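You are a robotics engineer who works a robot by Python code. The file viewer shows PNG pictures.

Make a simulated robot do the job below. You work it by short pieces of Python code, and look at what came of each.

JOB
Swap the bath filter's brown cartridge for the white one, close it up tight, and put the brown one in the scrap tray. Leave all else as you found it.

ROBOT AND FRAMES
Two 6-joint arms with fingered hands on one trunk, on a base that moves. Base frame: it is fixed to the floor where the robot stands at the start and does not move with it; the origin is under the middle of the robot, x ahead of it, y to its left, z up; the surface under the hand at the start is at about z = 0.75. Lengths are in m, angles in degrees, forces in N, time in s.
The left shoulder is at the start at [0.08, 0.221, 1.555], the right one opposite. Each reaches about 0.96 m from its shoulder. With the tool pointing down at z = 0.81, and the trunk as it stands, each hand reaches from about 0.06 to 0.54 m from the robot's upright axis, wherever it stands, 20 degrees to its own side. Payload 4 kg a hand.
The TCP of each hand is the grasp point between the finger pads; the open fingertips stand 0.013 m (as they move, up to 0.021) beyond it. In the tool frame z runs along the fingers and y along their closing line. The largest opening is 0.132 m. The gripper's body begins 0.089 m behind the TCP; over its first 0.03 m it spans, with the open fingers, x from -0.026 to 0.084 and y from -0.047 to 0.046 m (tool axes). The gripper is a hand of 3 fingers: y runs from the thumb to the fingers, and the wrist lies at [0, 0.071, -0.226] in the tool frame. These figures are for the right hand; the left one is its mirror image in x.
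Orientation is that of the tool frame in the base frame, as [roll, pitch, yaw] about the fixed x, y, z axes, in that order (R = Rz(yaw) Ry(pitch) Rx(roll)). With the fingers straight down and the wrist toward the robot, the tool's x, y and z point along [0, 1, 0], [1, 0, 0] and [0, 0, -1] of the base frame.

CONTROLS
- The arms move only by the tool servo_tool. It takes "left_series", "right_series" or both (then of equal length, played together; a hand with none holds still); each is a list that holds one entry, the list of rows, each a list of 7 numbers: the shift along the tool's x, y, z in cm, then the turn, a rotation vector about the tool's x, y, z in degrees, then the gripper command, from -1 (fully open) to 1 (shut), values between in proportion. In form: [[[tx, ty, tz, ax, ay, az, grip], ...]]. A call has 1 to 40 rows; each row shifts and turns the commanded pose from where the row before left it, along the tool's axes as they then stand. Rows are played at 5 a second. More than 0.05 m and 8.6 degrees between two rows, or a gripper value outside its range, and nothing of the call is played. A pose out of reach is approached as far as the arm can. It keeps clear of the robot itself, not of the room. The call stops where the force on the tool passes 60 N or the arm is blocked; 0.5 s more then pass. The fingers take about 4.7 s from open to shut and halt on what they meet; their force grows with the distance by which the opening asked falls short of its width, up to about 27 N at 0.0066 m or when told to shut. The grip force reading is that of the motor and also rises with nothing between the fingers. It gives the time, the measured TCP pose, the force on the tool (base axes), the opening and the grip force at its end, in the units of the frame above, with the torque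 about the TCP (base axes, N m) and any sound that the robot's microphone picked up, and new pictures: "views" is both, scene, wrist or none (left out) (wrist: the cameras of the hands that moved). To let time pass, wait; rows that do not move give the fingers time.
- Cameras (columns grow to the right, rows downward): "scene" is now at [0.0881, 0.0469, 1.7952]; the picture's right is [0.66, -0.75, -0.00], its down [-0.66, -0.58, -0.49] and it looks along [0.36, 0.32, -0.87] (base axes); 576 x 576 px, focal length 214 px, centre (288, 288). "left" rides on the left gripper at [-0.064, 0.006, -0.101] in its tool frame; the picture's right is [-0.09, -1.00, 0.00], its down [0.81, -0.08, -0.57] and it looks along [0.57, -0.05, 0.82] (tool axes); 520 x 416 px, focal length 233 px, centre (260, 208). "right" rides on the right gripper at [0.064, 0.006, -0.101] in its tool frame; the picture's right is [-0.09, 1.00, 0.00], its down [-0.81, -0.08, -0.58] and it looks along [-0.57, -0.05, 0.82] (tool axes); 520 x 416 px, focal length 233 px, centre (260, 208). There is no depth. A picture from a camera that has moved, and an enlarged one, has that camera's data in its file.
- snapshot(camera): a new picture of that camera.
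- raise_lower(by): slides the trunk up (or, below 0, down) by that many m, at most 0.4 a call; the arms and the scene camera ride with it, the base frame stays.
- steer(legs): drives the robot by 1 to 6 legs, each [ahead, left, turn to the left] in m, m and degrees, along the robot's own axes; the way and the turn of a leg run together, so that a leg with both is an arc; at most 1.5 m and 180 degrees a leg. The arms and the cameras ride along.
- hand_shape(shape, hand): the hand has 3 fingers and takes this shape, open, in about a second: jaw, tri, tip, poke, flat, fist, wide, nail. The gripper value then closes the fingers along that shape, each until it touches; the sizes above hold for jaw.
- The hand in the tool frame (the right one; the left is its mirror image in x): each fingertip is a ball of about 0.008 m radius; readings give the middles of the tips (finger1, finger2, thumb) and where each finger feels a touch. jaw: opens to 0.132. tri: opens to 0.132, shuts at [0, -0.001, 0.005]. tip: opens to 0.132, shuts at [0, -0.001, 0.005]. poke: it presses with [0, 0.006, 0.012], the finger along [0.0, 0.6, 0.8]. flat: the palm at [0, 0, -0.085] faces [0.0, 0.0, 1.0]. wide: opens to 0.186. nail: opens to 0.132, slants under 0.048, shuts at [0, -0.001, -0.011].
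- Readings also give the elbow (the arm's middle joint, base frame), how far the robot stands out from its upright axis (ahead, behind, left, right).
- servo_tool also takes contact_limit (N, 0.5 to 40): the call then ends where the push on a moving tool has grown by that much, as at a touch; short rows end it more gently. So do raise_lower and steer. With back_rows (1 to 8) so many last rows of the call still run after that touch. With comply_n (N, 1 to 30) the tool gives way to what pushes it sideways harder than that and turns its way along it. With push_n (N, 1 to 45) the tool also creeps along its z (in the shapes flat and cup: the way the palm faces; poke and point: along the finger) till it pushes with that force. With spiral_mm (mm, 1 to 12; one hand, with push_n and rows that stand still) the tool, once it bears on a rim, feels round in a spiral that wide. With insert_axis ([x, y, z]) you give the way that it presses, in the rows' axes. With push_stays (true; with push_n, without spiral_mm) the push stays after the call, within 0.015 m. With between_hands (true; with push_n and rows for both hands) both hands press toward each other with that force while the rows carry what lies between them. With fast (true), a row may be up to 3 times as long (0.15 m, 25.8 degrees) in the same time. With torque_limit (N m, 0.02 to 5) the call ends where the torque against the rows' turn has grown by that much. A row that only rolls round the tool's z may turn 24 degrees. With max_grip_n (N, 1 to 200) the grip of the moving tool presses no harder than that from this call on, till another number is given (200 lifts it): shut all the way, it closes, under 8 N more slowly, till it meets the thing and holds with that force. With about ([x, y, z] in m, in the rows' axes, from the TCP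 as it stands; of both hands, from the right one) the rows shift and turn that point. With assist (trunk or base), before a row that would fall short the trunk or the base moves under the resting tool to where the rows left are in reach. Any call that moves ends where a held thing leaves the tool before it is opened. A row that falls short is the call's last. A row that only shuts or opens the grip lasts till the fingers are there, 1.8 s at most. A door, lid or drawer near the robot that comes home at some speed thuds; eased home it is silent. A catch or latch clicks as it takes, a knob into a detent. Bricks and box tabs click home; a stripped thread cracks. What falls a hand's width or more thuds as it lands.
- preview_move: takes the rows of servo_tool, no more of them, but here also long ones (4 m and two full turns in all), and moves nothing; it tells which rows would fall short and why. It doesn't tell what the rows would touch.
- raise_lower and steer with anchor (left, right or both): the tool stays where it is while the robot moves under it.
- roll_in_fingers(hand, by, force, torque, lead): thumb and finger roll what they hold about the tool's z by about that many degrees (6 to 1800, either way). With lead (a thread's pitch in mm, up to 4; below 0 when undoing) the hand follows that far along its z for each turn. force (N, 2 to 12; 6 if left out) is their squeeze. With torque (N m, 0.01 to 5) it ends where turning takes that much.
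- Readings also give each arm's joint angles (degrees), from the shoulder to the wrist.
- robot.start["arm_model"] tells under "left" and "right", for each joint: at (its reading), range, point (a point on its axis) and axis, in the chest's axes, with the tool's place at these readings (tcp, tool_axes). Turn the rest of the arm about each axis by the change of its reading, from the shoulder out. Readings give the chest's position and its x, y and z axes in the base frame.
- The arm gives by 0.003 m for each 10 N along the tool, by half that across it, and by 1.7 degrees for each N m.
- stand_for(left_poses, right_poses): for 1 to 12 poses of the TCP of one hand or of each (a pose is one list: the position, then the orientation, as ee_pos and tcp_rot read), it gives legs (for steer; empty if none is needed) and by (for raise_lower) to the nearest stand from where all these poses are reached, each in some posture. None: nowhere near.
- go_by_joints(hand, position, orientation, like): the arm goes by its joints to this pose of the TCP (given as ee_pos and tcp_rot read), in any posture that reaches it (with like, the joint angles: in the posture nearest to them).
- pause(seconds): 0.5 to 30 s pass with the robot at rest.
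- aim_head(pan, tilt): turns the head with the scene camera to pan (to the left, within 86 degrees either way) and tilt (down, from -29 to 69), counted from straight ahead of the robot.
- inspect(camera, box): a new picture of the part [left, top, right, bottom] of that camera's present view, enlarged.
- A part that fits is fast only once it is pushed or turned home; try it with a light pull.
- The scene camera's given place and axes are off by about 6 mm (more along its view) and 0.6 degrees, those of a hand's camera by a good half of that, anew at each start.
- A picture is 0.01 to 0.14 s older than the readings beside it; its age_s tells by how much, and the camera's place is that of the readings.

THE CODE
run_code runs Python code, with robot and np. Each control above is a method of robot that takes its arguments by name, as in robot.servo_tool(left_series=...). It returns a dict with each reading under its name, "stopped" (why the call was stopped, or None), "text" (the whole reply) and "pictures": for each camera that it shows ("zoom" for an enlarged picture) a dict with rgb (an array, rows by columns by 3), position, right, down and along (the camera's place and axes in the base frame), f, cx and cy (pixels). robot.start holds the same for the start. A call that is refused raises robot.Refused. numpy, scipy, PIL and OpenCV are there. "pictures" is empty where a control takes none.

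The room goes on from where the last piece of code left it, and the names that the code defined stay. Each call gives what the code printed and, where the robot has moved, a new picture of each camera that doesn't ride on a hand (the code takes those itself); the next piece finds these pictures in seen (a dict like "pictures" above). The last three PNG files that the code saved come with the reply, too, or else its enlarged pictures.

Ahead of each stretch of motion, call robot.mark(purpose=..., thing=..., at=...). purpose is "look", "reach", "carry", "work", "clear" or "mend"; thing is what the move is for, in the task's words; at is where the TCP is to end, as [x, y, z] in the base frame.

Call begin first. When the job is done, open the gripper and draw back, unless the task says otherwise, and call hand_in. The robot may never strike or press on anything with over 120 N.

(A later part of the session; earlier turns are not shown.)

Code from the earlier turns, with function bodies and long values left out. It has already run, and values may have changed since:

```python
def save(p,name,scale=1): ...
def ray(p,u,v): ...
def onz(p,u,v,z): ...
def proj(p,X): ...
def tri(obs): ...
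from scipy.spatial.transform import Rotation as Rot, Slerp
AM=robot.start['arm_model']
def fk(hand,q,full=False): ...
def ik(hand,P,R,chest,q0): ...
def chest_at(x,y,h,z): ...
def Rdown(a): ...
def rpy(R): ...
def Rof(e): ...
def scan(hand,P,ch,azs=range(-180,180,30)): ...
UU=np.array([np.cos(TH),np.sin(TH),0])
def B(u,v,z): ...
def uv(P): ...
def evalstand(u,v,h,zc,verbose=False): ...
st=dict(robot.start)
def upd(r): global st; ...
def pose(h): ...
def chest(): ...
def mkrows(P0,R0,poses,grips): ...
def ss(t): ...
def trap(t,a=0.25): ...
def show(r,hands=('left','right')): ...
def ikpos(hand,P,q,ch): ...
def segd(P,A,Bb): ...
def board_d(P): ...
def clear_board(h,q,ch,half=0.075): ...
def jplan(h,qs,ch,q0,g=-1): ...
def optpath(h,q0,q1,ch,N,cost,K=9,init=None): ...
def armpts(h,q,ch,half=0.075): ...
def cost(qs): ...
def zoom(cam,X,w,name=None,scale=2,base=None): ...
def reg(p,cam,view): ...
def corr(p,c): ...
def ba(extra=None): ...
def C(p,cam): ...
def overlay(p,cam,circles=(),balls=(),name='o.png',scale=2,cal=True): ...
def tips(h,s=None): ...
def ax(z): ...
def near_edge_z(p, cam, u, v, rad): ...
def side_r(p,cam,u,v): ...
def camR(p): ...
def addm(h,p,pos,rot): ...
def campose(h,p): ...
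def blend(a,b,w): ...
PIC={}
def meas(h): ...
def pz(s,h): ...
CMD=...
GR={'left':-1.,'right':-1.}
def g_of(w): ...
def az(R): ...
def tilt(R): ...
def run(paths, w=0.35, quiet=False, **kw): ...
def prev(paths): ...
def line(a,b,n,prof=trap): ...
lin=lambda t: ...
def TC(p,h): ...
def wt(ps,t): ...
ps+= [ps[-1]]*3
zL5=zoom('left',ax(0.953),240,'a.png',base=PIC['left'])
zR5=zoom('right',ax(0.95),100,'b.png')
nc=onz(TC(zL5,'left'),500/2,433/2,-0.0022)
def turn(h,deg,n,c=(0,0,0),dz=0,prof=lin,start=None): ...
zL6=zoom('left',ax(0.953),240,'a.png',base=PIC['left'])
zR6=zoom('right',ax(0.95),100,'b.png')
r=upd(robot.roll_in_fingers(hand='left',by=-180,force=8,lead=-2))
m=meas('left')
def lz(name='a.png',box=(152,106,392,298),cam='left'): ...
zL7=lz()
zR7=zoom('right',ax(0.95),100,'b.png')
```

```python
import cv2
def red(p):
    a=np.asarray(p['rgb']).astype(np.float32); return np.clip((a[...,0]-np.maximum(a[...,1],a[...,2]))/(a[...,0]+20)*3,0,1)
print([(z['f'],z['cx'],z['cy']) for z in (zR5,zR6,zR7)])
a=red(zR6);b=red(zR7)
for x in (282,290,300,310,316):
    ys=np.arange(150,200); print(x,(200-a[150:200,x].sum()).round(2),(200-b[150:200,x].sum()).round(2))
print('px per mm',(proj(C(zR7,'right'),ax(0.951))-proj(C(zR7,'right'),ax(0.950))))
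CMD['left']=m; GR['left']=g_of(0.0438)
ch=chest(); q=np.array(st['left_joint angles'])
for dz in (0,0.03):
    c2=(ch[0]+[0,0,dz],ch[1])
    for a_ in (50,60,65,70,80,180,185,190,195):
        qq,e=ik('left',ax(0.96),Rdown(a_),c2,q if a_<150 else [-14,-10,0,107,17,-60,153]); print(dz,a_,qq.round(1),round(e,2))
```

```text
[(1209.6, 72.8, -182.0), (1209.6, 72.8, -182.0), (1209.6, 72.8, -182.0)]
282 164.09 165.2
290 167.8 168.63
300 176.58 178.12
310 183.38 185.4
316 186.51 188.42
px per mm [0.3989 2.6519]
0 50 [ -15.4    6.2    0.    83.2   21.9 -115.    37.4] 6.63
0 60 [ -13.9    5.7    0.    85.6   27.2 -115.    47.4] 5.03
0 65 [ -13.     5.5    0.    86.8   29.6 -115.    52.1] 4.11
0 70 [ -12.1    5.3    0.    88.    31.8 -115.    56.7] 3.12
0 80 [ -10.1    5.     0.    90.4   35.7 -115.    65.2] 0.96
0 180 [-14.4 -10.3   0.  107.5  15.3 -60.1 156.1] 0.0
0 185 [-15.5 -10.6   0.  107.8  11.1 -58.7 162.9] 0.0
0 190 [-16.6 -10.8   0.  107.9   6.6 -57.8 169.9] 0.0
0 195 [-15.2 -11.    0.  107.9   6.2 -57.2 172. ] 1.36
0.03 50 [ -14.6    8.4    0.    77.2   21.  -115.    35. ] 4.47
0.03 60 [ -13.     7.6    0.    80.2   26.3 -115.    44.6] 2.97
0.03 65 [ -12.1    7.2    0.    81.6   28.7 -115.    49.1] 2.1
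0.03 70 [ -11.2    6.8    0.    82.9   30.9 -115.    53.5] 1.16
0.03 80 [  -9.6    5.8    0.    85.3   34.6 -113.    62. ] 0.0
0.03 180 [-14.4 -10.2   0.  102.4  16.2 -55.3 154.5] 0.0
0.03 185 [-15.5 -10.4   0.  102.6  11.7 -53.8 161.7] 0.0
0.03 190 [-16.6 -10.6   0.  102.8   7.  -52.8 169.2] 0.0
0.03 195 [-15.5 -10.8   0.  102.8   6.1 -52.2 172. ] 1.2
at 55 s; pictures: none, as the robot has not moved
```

```python
def Rt(a,t): return Rdown(a)@Rot.from_euler('x',-t,degrees=True).as_matrix()
print(Rt(0,6))
def need(z,t,c2,azs):
    q=np.array(st['left_joint angles']); out=[]; old=AM['left']['range'][5]; AM['left']['range'][5]=[-150,150]
    for a_ in azs:
        q,e=ik('left',ax(z),Rt(a_,t),c2,q); out.append(round(float(q[5]),1))
    AM['left']['range'][5]=old; return out
for dz in (0,0.03):
    for t in (0,4,6,8,10):
        print(dz,t,need(0.97,t,(ch[0]+[0,0,dz],ch[1]),[100,80,66,45,25,10,-10]))
for d in (0.04,0.08,0.12):
    for t in (0,4,6): print('back',d,t,need(0.97,t,(ch[0]-UU*d+[0,0,0.03],ch[1]),[100,80,66,45,25,10,-10]))
```

```text
[[ 0.      0.9945  0.1045]
 [ 1.      0.      0.    ]
 [ 0.      0.1045 -0.9945]]
0 0 [-107.6, -118.5, -125.0, -132.5, -136.2, -136.3, -132.8]
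0 4 [-106.4, -116.7, -122.9, -130.1, -133.7, -133.7, -130.4]
0 6 [-105.8, -115.7, -121.8, -128.8, -132.3, -132.4, -129.1]
0 8 [-105.2, -114.8, -120.7, -127.5, -130.8, -130.9, -127.8]
0 10 [-104.6, -113.8, -119.5, -126.1, -129.3, -129.4, -126.3]
0.03 0 [-103.7, -114.4, -120.7, -127.8, -131.1, -131.2, -128.0]
0.03 4 [-102.3, -112.5, -118.5, -125.4, -128.7, -128.7, -125.6]
0.03 6 [-101.6, -111.5, -117.4, -124.1, -127.3, -127.4, -124.3]
0.03 8 [-100.9, -110.4, -116.2, -122.7, -125.9, -125.9, -123.0]
0.03 10 [-100.3, -109.4, -114.9, -121.3, -124.3, -124.4, -121.5]
back 0.04 0 [-101.9, -112.3, -118.5, -125.3, -128.6, -128.7, -125.7]
back 0.04 4 [-100.7, -110.6, -116.6, -123.2, -126.5, -126.6, -123.7]
back 0.04 6 [-100.1, -109.7, -115.5, -122.1, -125.3, -125.4, -122.5]
back 0.08 0 [-99.6, -109.6, -115.4, -121.8, -124.7, -124.9, -122.3]
back 0.08 4 [-98.5, -108.1, -113.8, -120.2, -123.3, -123.4, -120.7]
back 0.08 6 [-98.0, -107.4, -113.0, -119.3, -122.3, -122.5, -119.8]
back 0.12 0 [-96.6, -105.9, -111.1, -116.4, -118.7, -118.9, -116.9]
back 0.12 4 [-95.6, -104.7, -110.0, -115.7, -118.4, -118.6, -116.3]
back 0.12 6 [-95.1, -104.1, -109.3, -115.2, -117.9, -118.1, -115.8]
at 55 s; pictures: none, as the robot has not moved
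```

```python
print('nut in tool',onz(TC(zL7,'left'),440/2,405/2,-0.0018))
GO,GC=g_of(0.048),g_of(0.030)
PITCH=1.25; undone=225.
PR=np.array([14,22,24,22,14])/96
def rollrows(deg,dz_mm,g,dxy=(0,0),pr=PR): return [[dxy[0]*f/10,dxy[1]*f/10,float(-dz_mm*f/10),0,0,float(-deg*f),g] for f in pr]
def still(g,n=1): return [[0,0,0,0,0,0,g]]*n
def brief(r,h='left'):
    P,R=pz(r,h); print(r['time_s'],r['stopped'],P,round(az(R),1),'F',r.get(h+'_mean force',r[h+'_force']),'Mz',r[h+'_moment'][2],'op',r[h+'_opening'],'gf',r[h+'_gripper_force'],{k:v for k,v in r.items() if 'sound' in k or 'hear' in k})
rows=still(GC)+rollrows(69,69/360*PITCH+0.8,GC,pr=np.array([.2,.3,.3,.2]))+still(GC,2)
r=upd(robot.servo_tool(left_series=[rows],max_grip_n=16)); brief(r); undone+=69
rows=still(GO)+rollrows(-96,-0.8,GO)+still(GC)+rollrows(96,96/360*PITCH+0.8,GC)+still(GC,2)
print(robot.preview_move(left_series=[rows])['text'].split('\n')[0])
r=upd(robot.servo_tool(left_series=[rows])); brief(r); undone+=96
zL8=lz(box=(137,98,377,290)); zR8=zoom('right',ax(0.95),100,'b.png')
```

```text
nut in tool [ 0.0013  0.0015 -0.0018]
57.3 None [0.4583 0.4215 0.9575] -173.7 F [2.29, 1.96, -1.95] Mz -0.04 op 0.0351 gf 15.6 {}
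every row is in reach
62.1 None [0.4579 0.4225 0.9578] -173.4 F [2.12, 3.8, -3.03] Mz -0.03 op 0.0358 gf 15.7 {}
at 62 s; pictures: scene, a.png, b.png
```

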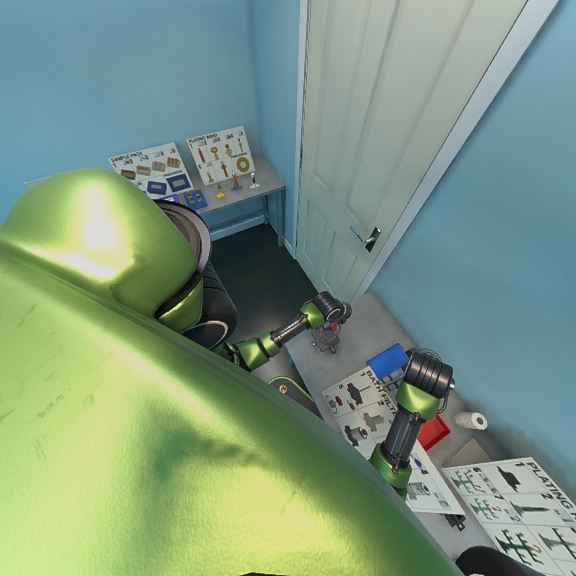

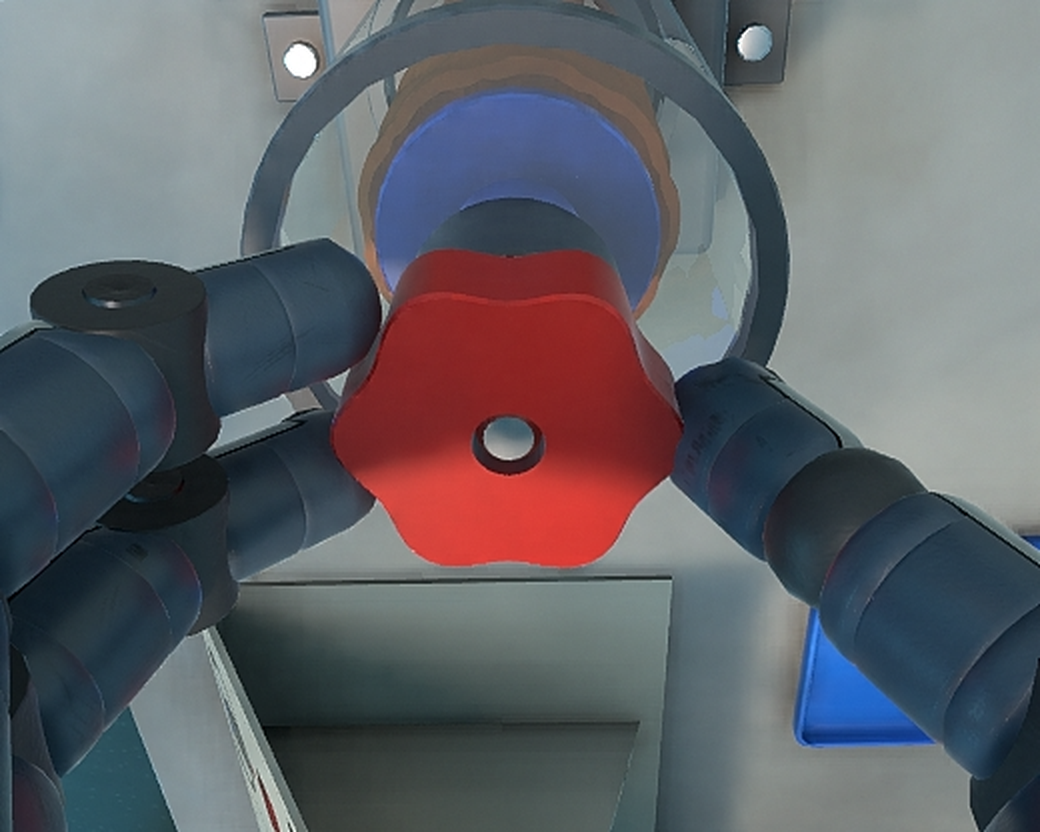

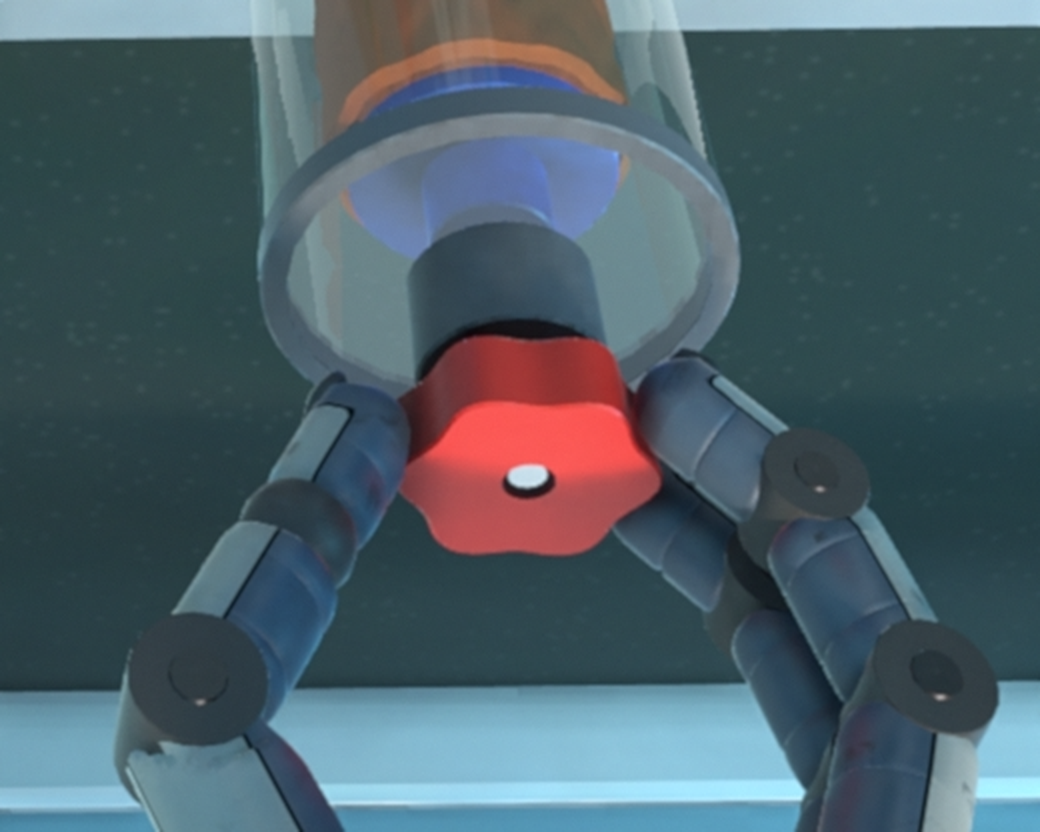

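```python
def unscrew(n):
    global undone
    for k in range(n):
        P,R=pose('left'); F=np.array(st['left_mean force']); d=R.T@np.r_[F[:2],0]*0.05
        zerr=(P[2]-(0.9562+undone/360*PITCH/1000))*1000
        back=-(az(R)%360-91); back=max(back,-96)
        rows=still(GO)+rollrows(back,-0.8-0.3*zerr,GO,dxy=d[:2])+still(GC)+rollrows(95.5,96/360*PITCH+0.8,GC)+still(GC,2)
        r=upd(robot.servo_tool(left_series=[[[float(x) for x in row] for row in rows]])); brief(r); undone+=95.5
        if r['stopped'] or r['left_mean force'][2]>-1.0: print('check'); break
    print('undone',undone)
unscrew(8)
zL9=lz(box=(137,98,377,290)); zR9=zoom('right',ax(0.95),100,'b.png')
```

```text
67.8 None [0.4581 0.4236 0.9588] -173.9 F [2.52, 3.11, -2.31] Mz -0.06 op 0.0341 gf 15.7 {}
73.4 None [0.4586 0.4228 0.9604] -173.2 F [1.13, 1.67, -2.61] Mz -0.03 op 0.035 gf 16.4 {}
78.2 None [0.4584 0.423  0.9599] -173.3 F [0.89, 3.19, -2.23] Mz -0.05 op 0.0337 gf 16.1 {}
83.1 None [0.4584 0.423  0.96  ] -173.8 F [1.23, 2.55, -2.85] Mz -0.05 op 0.0353 gf 16.1 {}
88.3 None [0.4583 0.4229 0.96  ] -173.2 F [1.14, 3.53, -3.04] Mz -0.04 op 0.0355 gf 16.8 {}
93.5 None [0.4589 0.4228 0.96  ] -173.7 F [2.98, 3.14, -2.04] Mz -0.03 op 0.0353 gf 15.8 {}
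98.5 None [0.4577 0.4226 0.9605] -173.3 F [0.69, 4.01, -1.41] Mz -0.07 op 0.0348 gf 15.7 {}
104.2 None [0.4581 0.423  0.9608] -173.3 F [0.95, 3.9, -2.1] Mz -0.06 op 0.0344 gf 16.0 {}
undone 1154.0
at 104 s; pictures: scene, a.png, b.png
```

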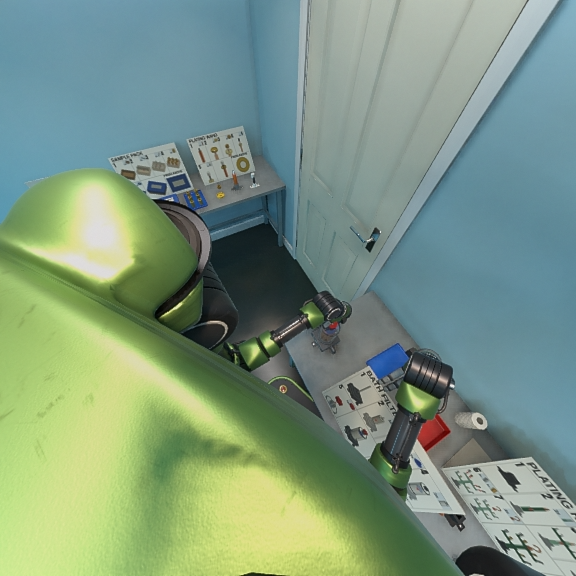

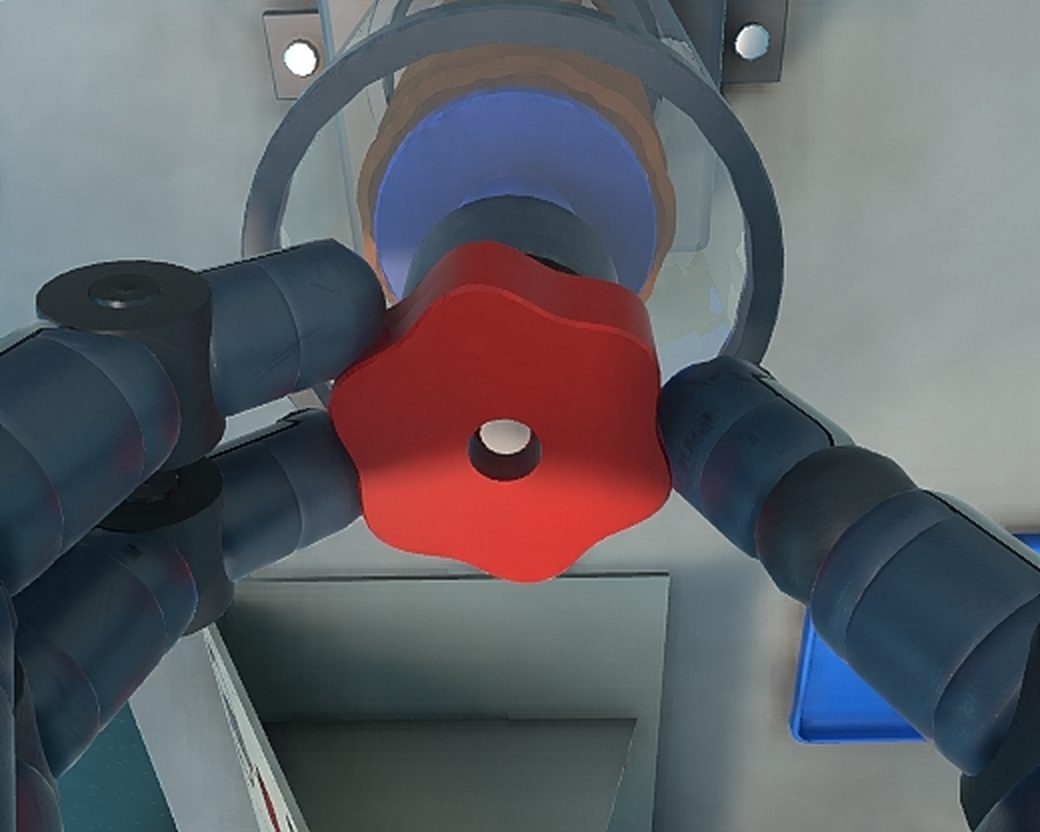

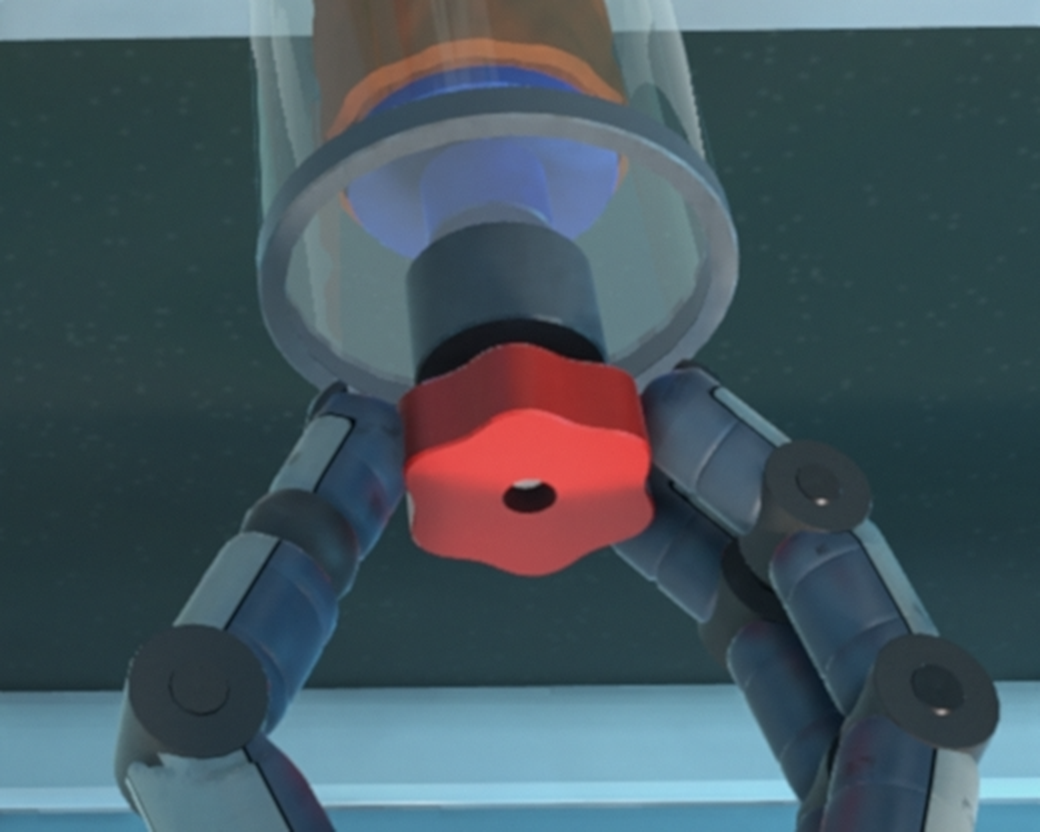

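```python
unscrew(10)
zL9=lz(box=(137,98,377,290)); zR9=zoom('right',ax(0.95),100,'b.png')
```

```text
109.8 None [0.4576 0.4232 0.9605] -173.8 F [1.54, 3.28, -1.85] Mz -0.04 op 0.0347 gf 15.9 {}
114.8 None [0.4572 0.4234 0.961 ] -173.4 F [0.22, 3.09, -1.23] Mz -0.07 op 0.0358 gf 15.3 {}
119.7 None [0.4579 0.4232 0.9617] -173.4 F [1.42, 3.55, -2.81] Mz -0.02 op 0.0352 gf 16.3 {}
125.5 None [0.4589 0.4226 0.9642] -173.3 F [1.03, 3.92, -0.6] Mz 0.02 op 0.0358 gf 16.5 {}
check
undone 1536.0
at 126 s; pictures: scene, a.png, b.png
```

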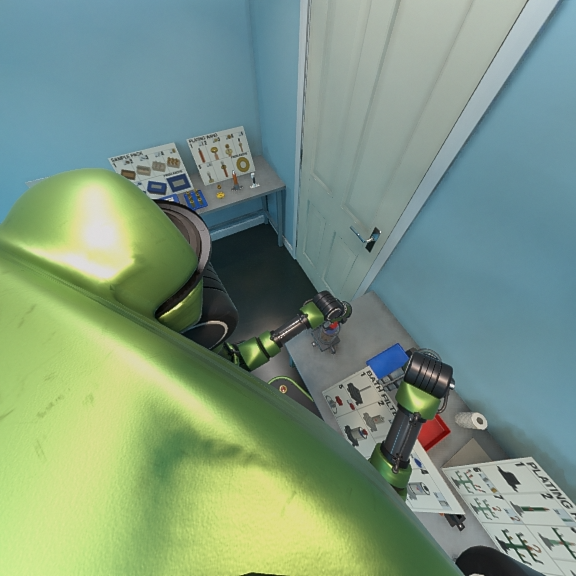

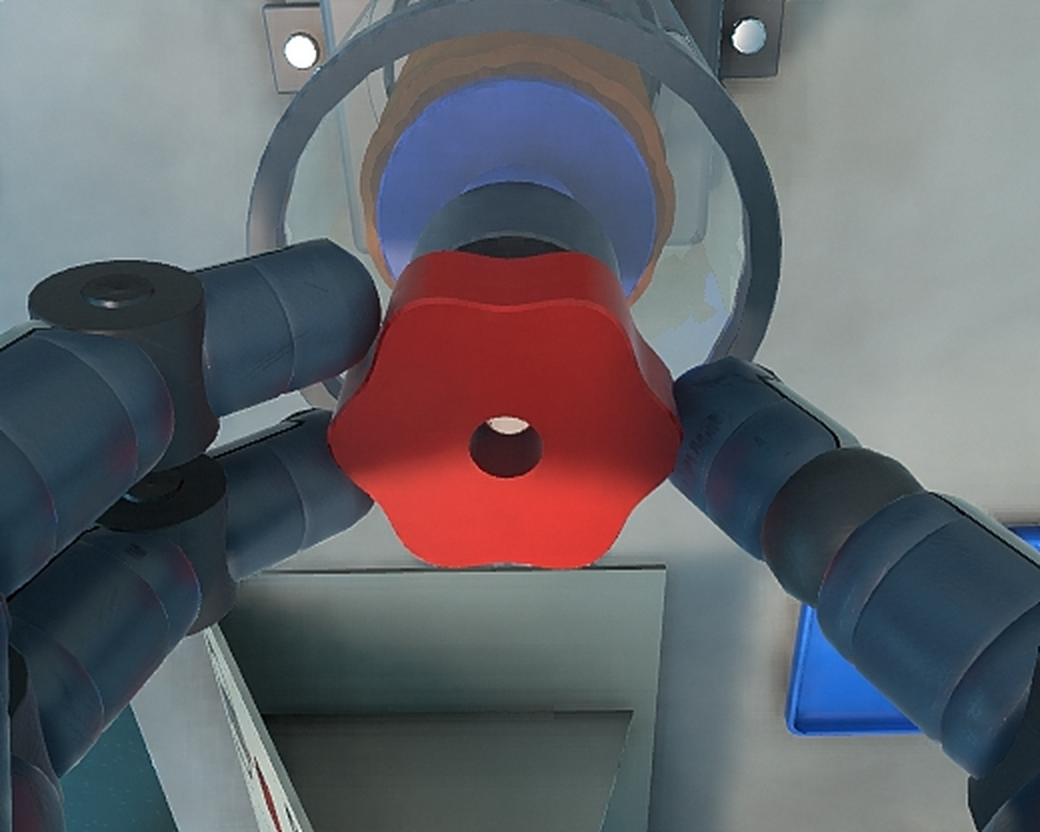

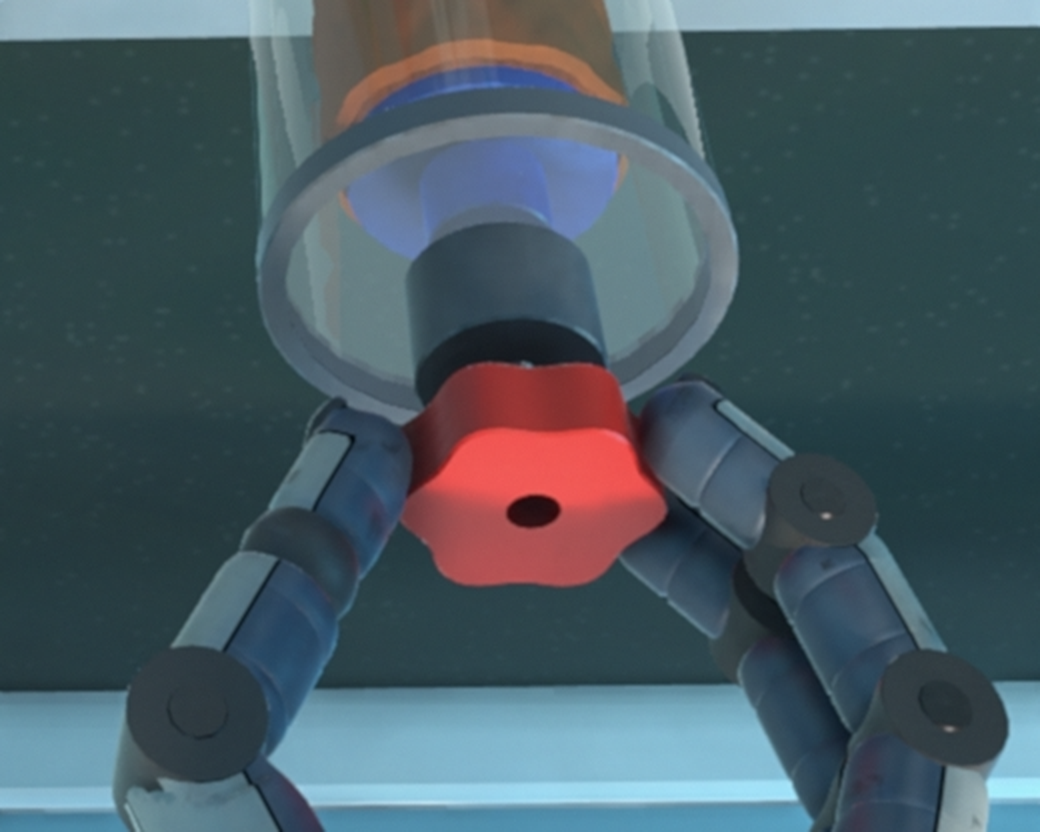

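```python
zLnut=zL9; zRnut=zR9; NUTOFF=meas('left'); print(NUTOFF[0],az(NUTOFF[1]),tilt(NUTOFF[1]))
AX=np.array([0.457,0.4227])
def cyl_d(P,c,R,top): return np.hypot(max(0,np.linalg.norm(P[:2]-c[:2])-R),max(0,P[2]-top))
def box_d(P,lo,hi): w=uv(P); return np.linalg.norm(np.maximum(0,np.maximum(np.array(lo)-w,w-np.array(hi))))
def board_d(P):
    u,v,z=uv(P); dv=max(0,v-0.11,-0.315-v)
    return np.hypot(segd(np.array([u,z]),np.array([0.40,0.75]),np.array([0.551,1.015])),dv)
FU,FV=uv(ax(0))[:2]; print(FU,FV)
def filt_d(P,R=0.041): return min(cyl_d(P,AX,R,0.925),cyl_d(P,AX,0.016,0.96),box_d(P,[FU-.054,FV-.054,.7],[FU+.054,FV+.054,.785]),box_d(P,[FU-.01,FV-.10,.7],[FU+.01,FV+.10,.778]))
def clr(h,q,ch,fn,half=0.035): return min(fn(p)-r_ for p,r_ in armpts(h,q,ch,half))
ch=chest(); res=[]
for u in (0.41,0.43):
    for v in (0.18,0.20,0.22,0.24,0.30,0.35):
        for a_ in (100,120,140,160,180):
            q,e=ik('left',B(u,v,0.764),Rdown(a_),ch,[-20,-15,0,80,35,-45,115])
            if e<0.01: res.append((min(clr('left',q,ch,filt_d),clr('left',q,ch,board_d)),u,v,a_,q.round(0)))
for x in sorted(res,key=lambda x:-x[0])[:10]: print(x)
for a_ in (160,175,185): print(ik('left',B(0.69,0.33,0.90),Rdown(a_),ch,[-20,-15,0,80,35,-45,115]),ik('left',ax(1.13),Rdown(a_),ch,[-20,-15,0,80,35,-45,115]))
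```

```text
[0.4588 0.4229 0.9633] -173.31626620714758 [-0.32 -0.11]
0.5403739302780043 0.30906359454957266
(np.float64(0.042629366645799215), 0.41, 0.2, 160, array([-35., -19.,   0.,  80.,  30., -26., 137.]))
(np.float64(0.0387057403828435), 0.43, 0.18, 160, array([-39., -15.,   0.,  77.,  25., -25., 145.]))
(np.float64(0.03425463786094583), 0.41, 0.22, 160, array([-30., -19.,   0.,  80.,  36., -28., 128.]))
(np.float64(0.03370453710729762), 0.41, 0.22, 100, array([-21., -11.,   0.,  73.,  42., -72.,  68.]))
(np.float64(0.033097902332373266), 0.41, 0.2, 140, array([-30., -17.,   0.,  78.,  45., -41., 105.]))
(np.float64(0.031907179307194763), 0.43, 0.22, 100, array([-21.,  -8.,   0.,  70.,  42., -72.,  69.]))
(np.float64(0.031030742366782355), 0.41, 0.24, 100, array([-16., -10.,   0.,  73.,  41., -75.,  65.]))
(np.float64(0.030909498487991974), 0.41, 0.22, 120, array([-21., -14.,   0.,  76.,  46., -59.,  82.]))
(np.float64(0.03081331786866042), 0.41, 0.18, 160, array([-41., -18.,   0.,  79.,  23., -24., 148.]))
(np.float64(0.02940259040527958), 0.41, 0.24, 160, array([-24., -19.,   0.,  80.,  40., -32., 119.]))
(array([-11.9952,  16.9492,   0.    ,  65.3155,  32.3201, -55.5525,
       124.5953]), 4.68204694522175e-12) (array([-10.9244,  -0.8301,   0.    , 127.6424,  26.839 , -95.304 ,
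       145.9352]), 5.446888474213007e-14)
(array([-13.8251,  15.0364,   0.    ,  68.0331,  22.4834, -48.5118,
       143.8952]), 2.133302301161875e-13) (array([-13.5848,  -2.3939,   0.    , 129.3577,  16.7917, -90.1999,
       159.083 ]), 2.802955006398752e-14)
(array([-15.239 ,  14.2617,   0.    ,  69.1154,  13.5847, -45.281 ,
       158.8119]), 1.734299374408889e-11) (array([-15.6754,  -3.0324,   0.    , 130.0442,   9.3404, -88.0728,
       168.4848]), 2.871727321785231e-14)
at 126 s; pictures: none, as the robot has not moved
```

```python
def curve(pts,rad=0.04):
    pts=[np.array(p,float) for p in pts]; out=[pts[0]]
    rads=[rad]*len(pts) if np.isscalar(rad) else [0]+list(rad)
    for i in range(1,len(pts)-1):
        a,b,c=pts[i-1:i+2]; la=np.linalg.norm(a-b); lc=np.linalg.norm(c-b)
        ra=min(rads[i],la*(1 if i==1 else .5)); rc=min(rads[i],lc*(1 if i==len(pts)-2 else .5))
        p0=b+(a-b)/la*ra; p2=b+(c-b)/lc*rc
        out+=[(1-t)**2*p0+2*t*(1-t)*b+t*t*p2 for t in np.linspace(0,1,15)]
    out.append(pts[-1]); out=np.array(out); s=np.r_[0,np.cumsum(np.linalg.norm(np.diff(out,axis=0),axis=1))]
    return (lambda f: np.array([np.interp(f*s[-1],s,out[:,k]) for k in range(3)])), s[-1]
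def path(h,wps,R1,n=None,rad=0.04,rs=(0,1),step=0.02,start=None):
    P0,Ra=start or CMD[h]; f,L=curve([P0]+list(wps),rad); n=n or max(4,int(np.ceil(L/step)))
    rv=Rot.from_matrix(Ra.T@R1).as_rotvec(); out=[]
    for i in range(n):
        s=trap((i+1)/n); out.append((f(s),Ra@Rot.from_rotvec(rv*trap((s-rs[0])/(rs[1]-rs[0]),0.15)).as_matrix()))
    return out
def check(h,ps,fns,half=0.035,q=None):
    q=np.array(st[h+'_joint angles']) if q is None else q; ch=chest(); o='left' if h=='right' else 'right'; op=armpts(o,np.array(st[o+'_joint angles']),ch,st[o+'_opening']/2+.008); out=[];qs=[]
    for P,R in ps:
        q,e=ik(h,P,R,ch,q); ap=armpts(h,q,ch,half); qs.append(q)
        out.append([-e]+[min(fn(p)-r_ for p,r_ in ap) for fn in fns]+[min(np.linalg.norm(p-p2)-r1-r2 for p,r1 in ap for p2,r2 in op)])
    out=np.array(out); print('min (ik, obstacles.., other arm)',out.min(0).round(3),'at',out.argmin(0),'q end',q.round(0)); return qs
NSPOT=B(0.42,0.195,0.75)
robot.mark(purpose='carry',thing="bath filter's red nut",at=[float(NSPOT[0]),float(NSPOT[1]),0.762])
CMD['left']=NUTOFF; GR['left']=GC
P,R=CMD['left']; r=run({'left':([(P+[0,0.0002,dz],R) for dz in (0.003,0.007,0.012,0.017)],GC)},contact_limit=7)
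zL10=lz(box=(137,98,377,290)); zR10=zoom('right',ax(0.95),100,'b.png')
ps=path('left',[np.r_[CMD['left'][0][:2],0.995],NSPOT+[0,0,0.235],NSPOT+[0,0,0.024]],Rdown(160),rad=[0.015,0.06],rs=(0,0.6))
check('left',ps[4:],[filt_d,board_d]); prev({'left':(ps,GC)})
```

```text
t 126.8 stopped: None
left [0.4578, 0.4218, 0.9794] [179.6, 0.0, -83.4] F [0.6, -0.5, 0.2] M [-0.01, 0.02, -0.02] open 0.0358 gf 16.3 q [-16.5, -10.6, 0.0, 111.5, 8.7, -62.0, 166.5]
   left_touch : [[-0.0082, 0.0202, 0.0046], [0.0095, 0.0195, 0.0052], [-0.0008, -0.0194, 0.0025]]
   left joints allow a turn about the tool's z of : [90.0, 0.0]
  meas [0.4583 0.4222 0.9797] az -173.4 tilt [-0.47 -0.05] err mm [-0.5 -0.9 -0.6] tips [[-0.0123, 0.0256, 0.0042], [0.0116, 0.0256, 0.0045], [0.0, -0.0259, 0.003]]
min (ik, obstacles.., other arm) [-0.     0.033  0.037  0.128] at [3 0 8 4] q end [-36. -18.   0.  81.  27. -28. 141.]
['every row is in reach']
at 127 s; pictures: scene, a.png, b.png
```

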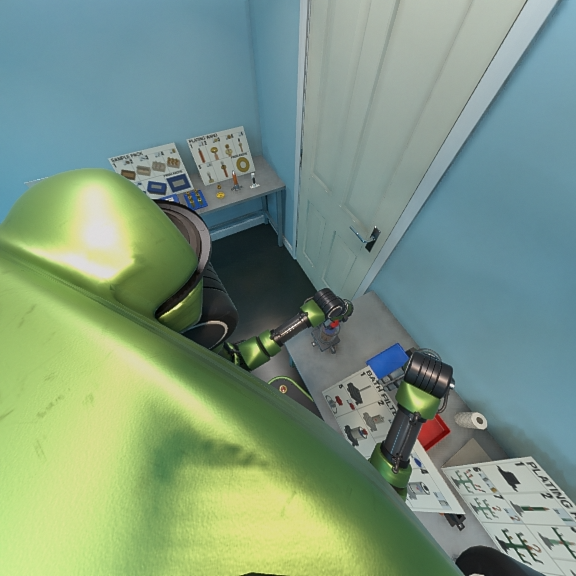

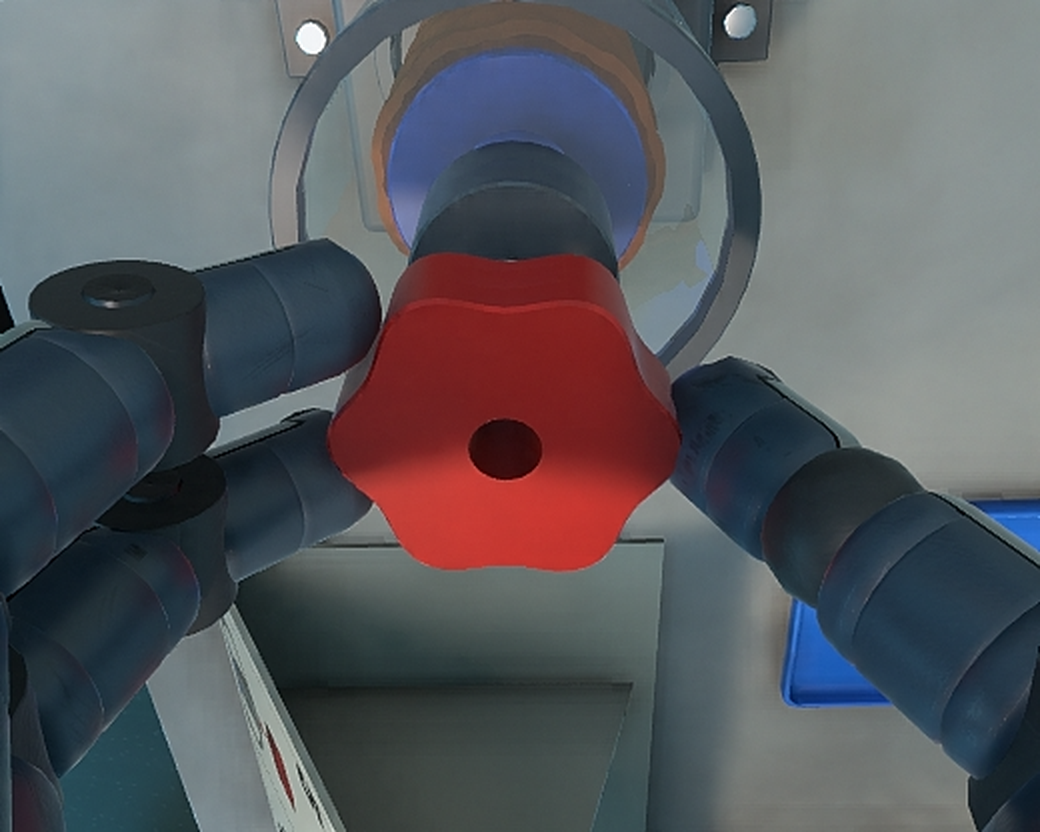

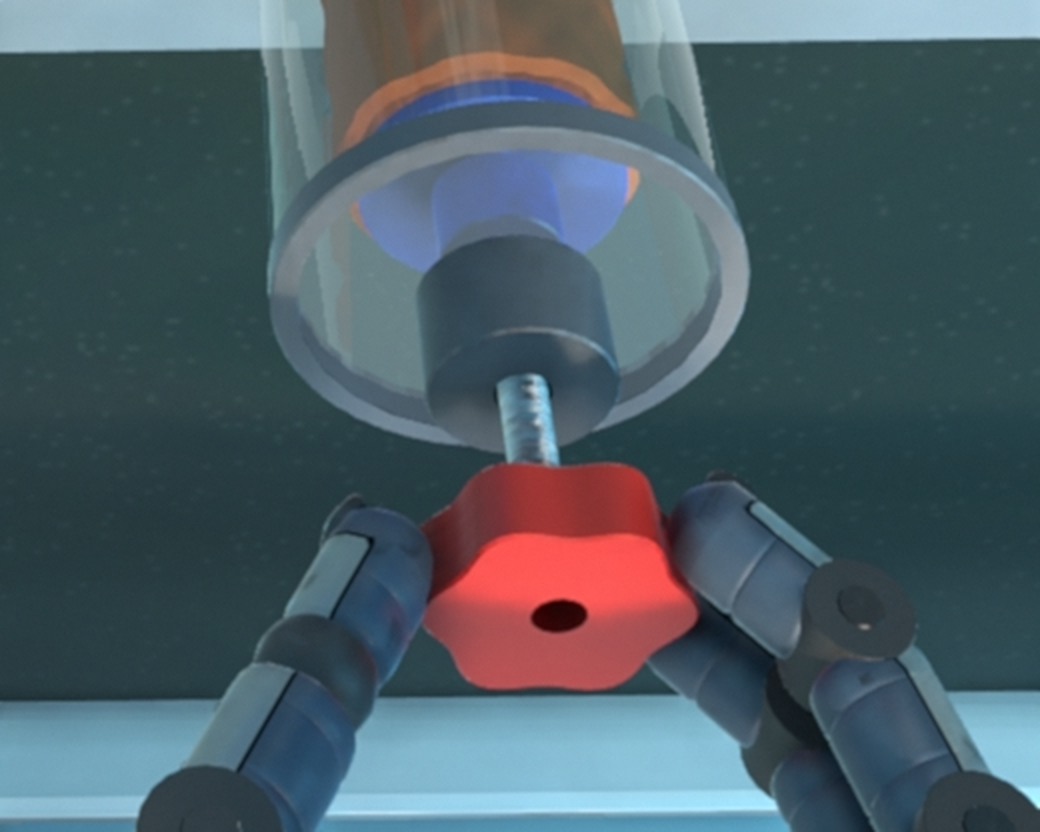

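```python
r=run({'left':(ps,GC)})
print(r['chest position'],r['right_ee_pos'])
P,R=CMD['left']; r=run({'left':([(np.r_[P[:2],z],R) for z in (0.770,0.767,0.765,0.7635,0.762,0.7605,0.759,0.7575)],GC)},contact_limit=2.5)
zL11=lz(box=(137,98,377,290)); zoom('scene',NSPOT,100,'b.png')
```

```text
t 131.9 stopped: None
left [0.3629, 0.2852, 0.7733] [179.6, 0.2, -110.2] F [0.2, 0.0, -1.4] M [0.02, -0.03, -0.03] open 0.0358 gf 15.8 q [-37.0, -18.7, 0.0, 82.1, 25.6, -27.4, 142.5]
   left_touch : [[-0.0082, 0.0199, 0.0048], [0.0092, 0.0191, 0.0041], [-0.0007, -0.0202, 0.0029]]
   left joints allow a turn about the tool's z of : [330.0, 0.0]
  meas [0.3637 0.2857 0.7731] az 159.8 tilt [-0.3   0.34] err mm [-1.7  1.3 -0.9] tips [[-0.0123, 0.0256, 0.0042], [0.0116, 0.0256, 0.0045], [0.0, -0.0259, 0.003]]
[0.1567, 0.0881, 1.5549] [0.5739, 0.1831, 1.0929]
t 133.4 stopped: stopped in row 5 (left hand): the force on the tool changed by as much as was asked; the commanded pose now lies on the row's line, as far along as the tool got
left [0.3639, 0.2839, 0.7652] [179.6, 0.2, -110.2] F [0.5, 0.2, 2.1] M [0.01, 0.01, 0.0] open 0.0358 gf 15.9 q [-37.1, -17.9, 0.0, 79.8, 26.7, -26.0, 141.3]
   left_touch : [[-0.0084, 0.02, 0.0057], [0.0091, 0.0189, 0.0047], [-0.0007, -0.0199, 0.0034]]
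   left joints allow a turn about the tool's z of : [330.0, 0.0]
   stopped in row 5 (left hand) : the force on the tool changed by as much as was asked; the commanded pose now lies on the row's line, as far along as the tool got
  meas [0.3639 0.2842 0.7649] az 159.8 tilt [-0.28  0.32] err mm [-0.9 -0.7  7.4] tips [[-0.0123, 0.0256, 0.0042], [0.0116, 0.0256, 0.0045], [0.0, -0.0259, 0.003]]
at 133 s; pictures: scene, a.png, b.png
```

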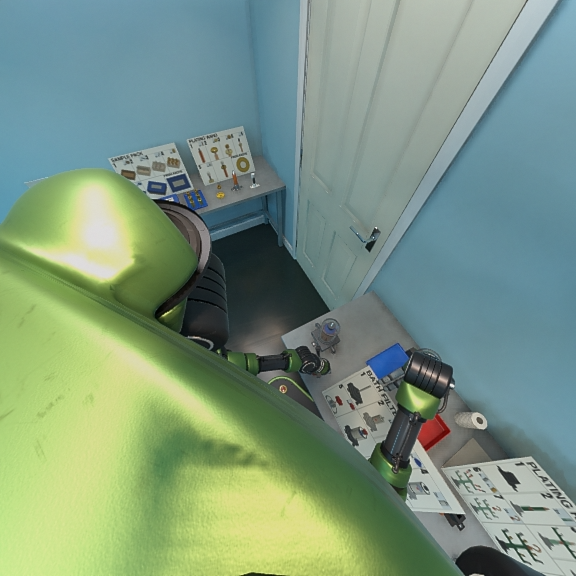

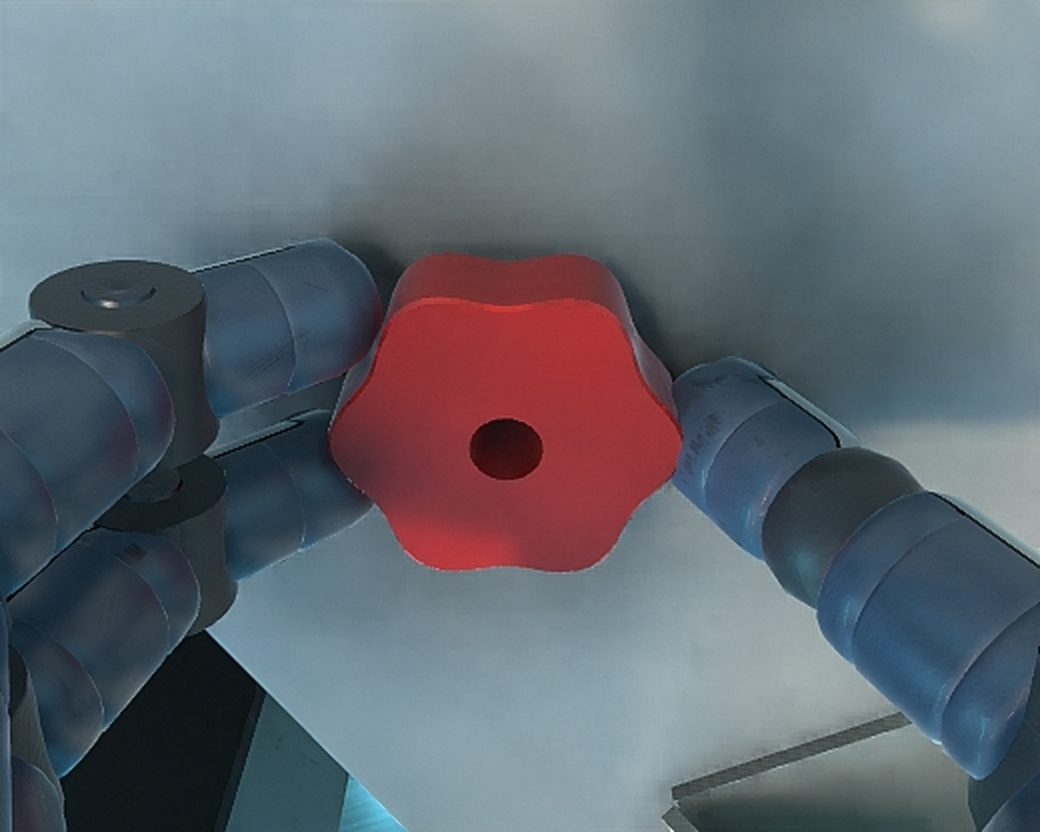

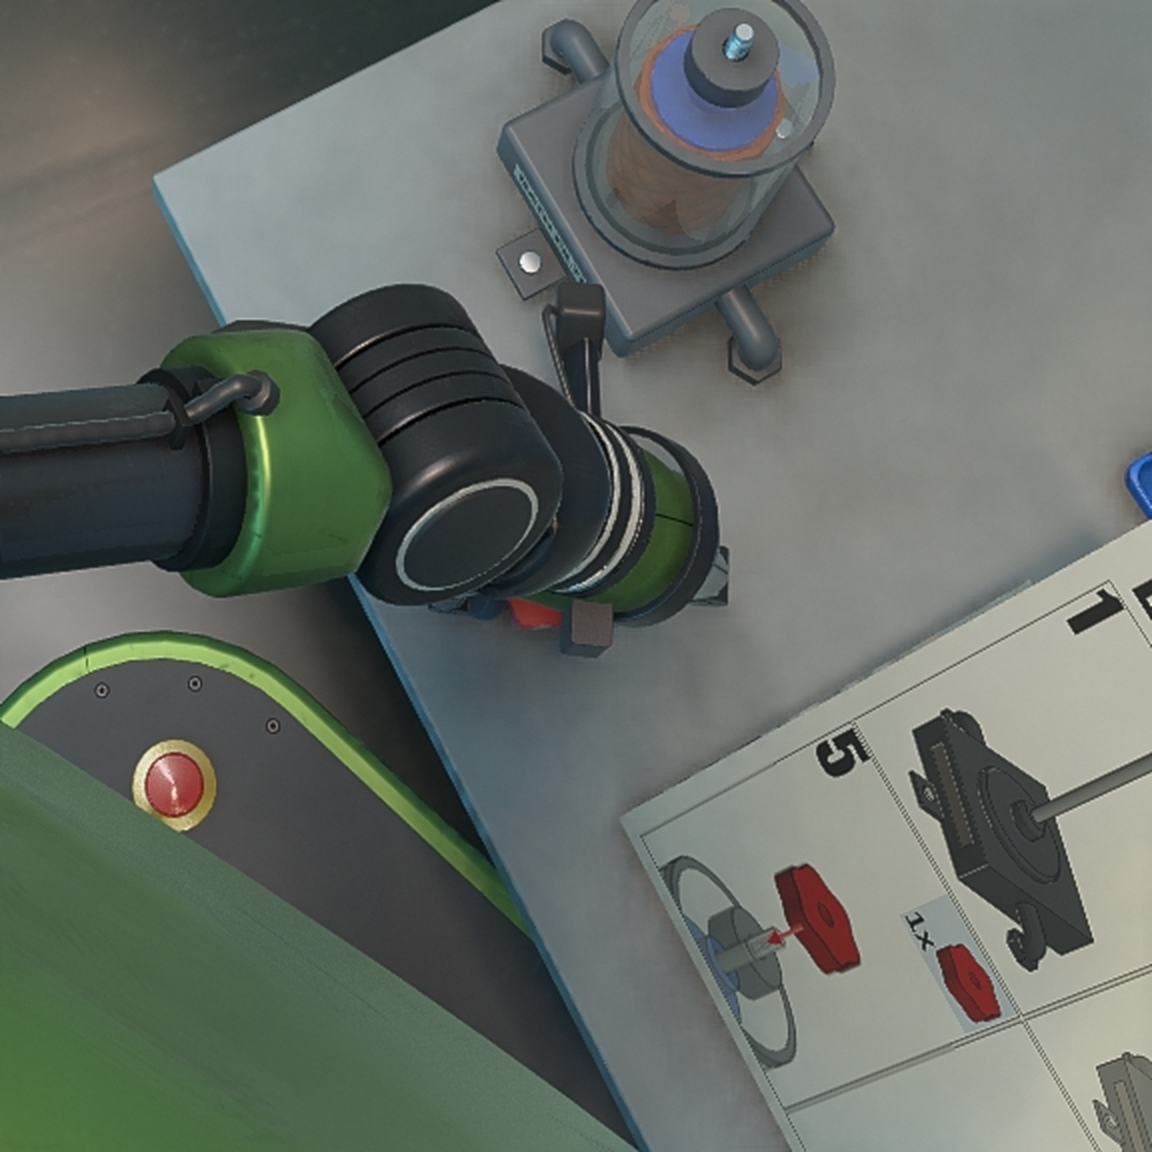

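```python
NUTDOWN=CMD['left']
robot.mark(purpose='clear',thing="bath filter's red nut",at=[float(NSPOT[0]),float(NSPOT[1]),0.765])
r=run({'left':([CMD['left']],g_of(0.052))},quiet=True)
zL12=lz('c.png',box=(137,98,377,290))
robot.mark(purpose='reach',thing="bath filter's clear bowl",at=[0.457,0.4225,0.937])
ps=path('left',[np.r_[CMD['left'][0][:2],1.0],ax(1.0),ax(0.945)],Rdown(165),rad=[0.07,0.025],rs=(0.4,0.85),step=0.021)
check('left',ps[:-4],[filt_d,board_d]); print(np.array([p for p,_ in ps[-8:]]))
r=run({'left':(ps,g_of(0.052))})
zL13=lz(box=(137,98,377,290)); RB=(248,238,348,318); zR13=lz('b.png',RB,'right')
```

```text
min (ik, obstacles.., other arm) [-0.     0.019  0.037  0.125] at [ 1 16  5 10] q end [-12.  -9.   0. 110.  25. -70. 140.]
[[0.4172 0.3634 1.    ]
 [0.4321 0.3856 1.    ]
 [0.4469 0.4077 0.9994]
 [0.4562 0.4215 0.9856]
 [0.457  0.4227 0.9679]
 [0.457  0.4227 0.9552]
 [0.457  0.4227 0.9475]
 [0.457  0.4227 0.945 ]]
t 139.5 stopped: None
left [0.4561, 0.4228, 0.9444] [-179.8, -0.1, -105.0] F [-0.4, 0.0, -0.1] M [0.0, -0.01, -0.02] open 0.0515 gf 0.1 q [-11.7, -9.5, 0.0, 104.5, 26.4, -64.0, 136.5]
   left joints allow a turn about the tool's z of : [80.0, -20.0]
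  meas [0.4564 0.4236 0.9443] az 165.0 tilt [ 0.13 -0.03] err mm [-0.6  0.9 -0.7] tips [[-0.0128, 0.0341, 0.0058], [0.0123, 0.0339, 0.0046], [0.0, -0.0348, 0.0045]]
at 139 s; pictures: scene, c.png, a.png, b.png
```

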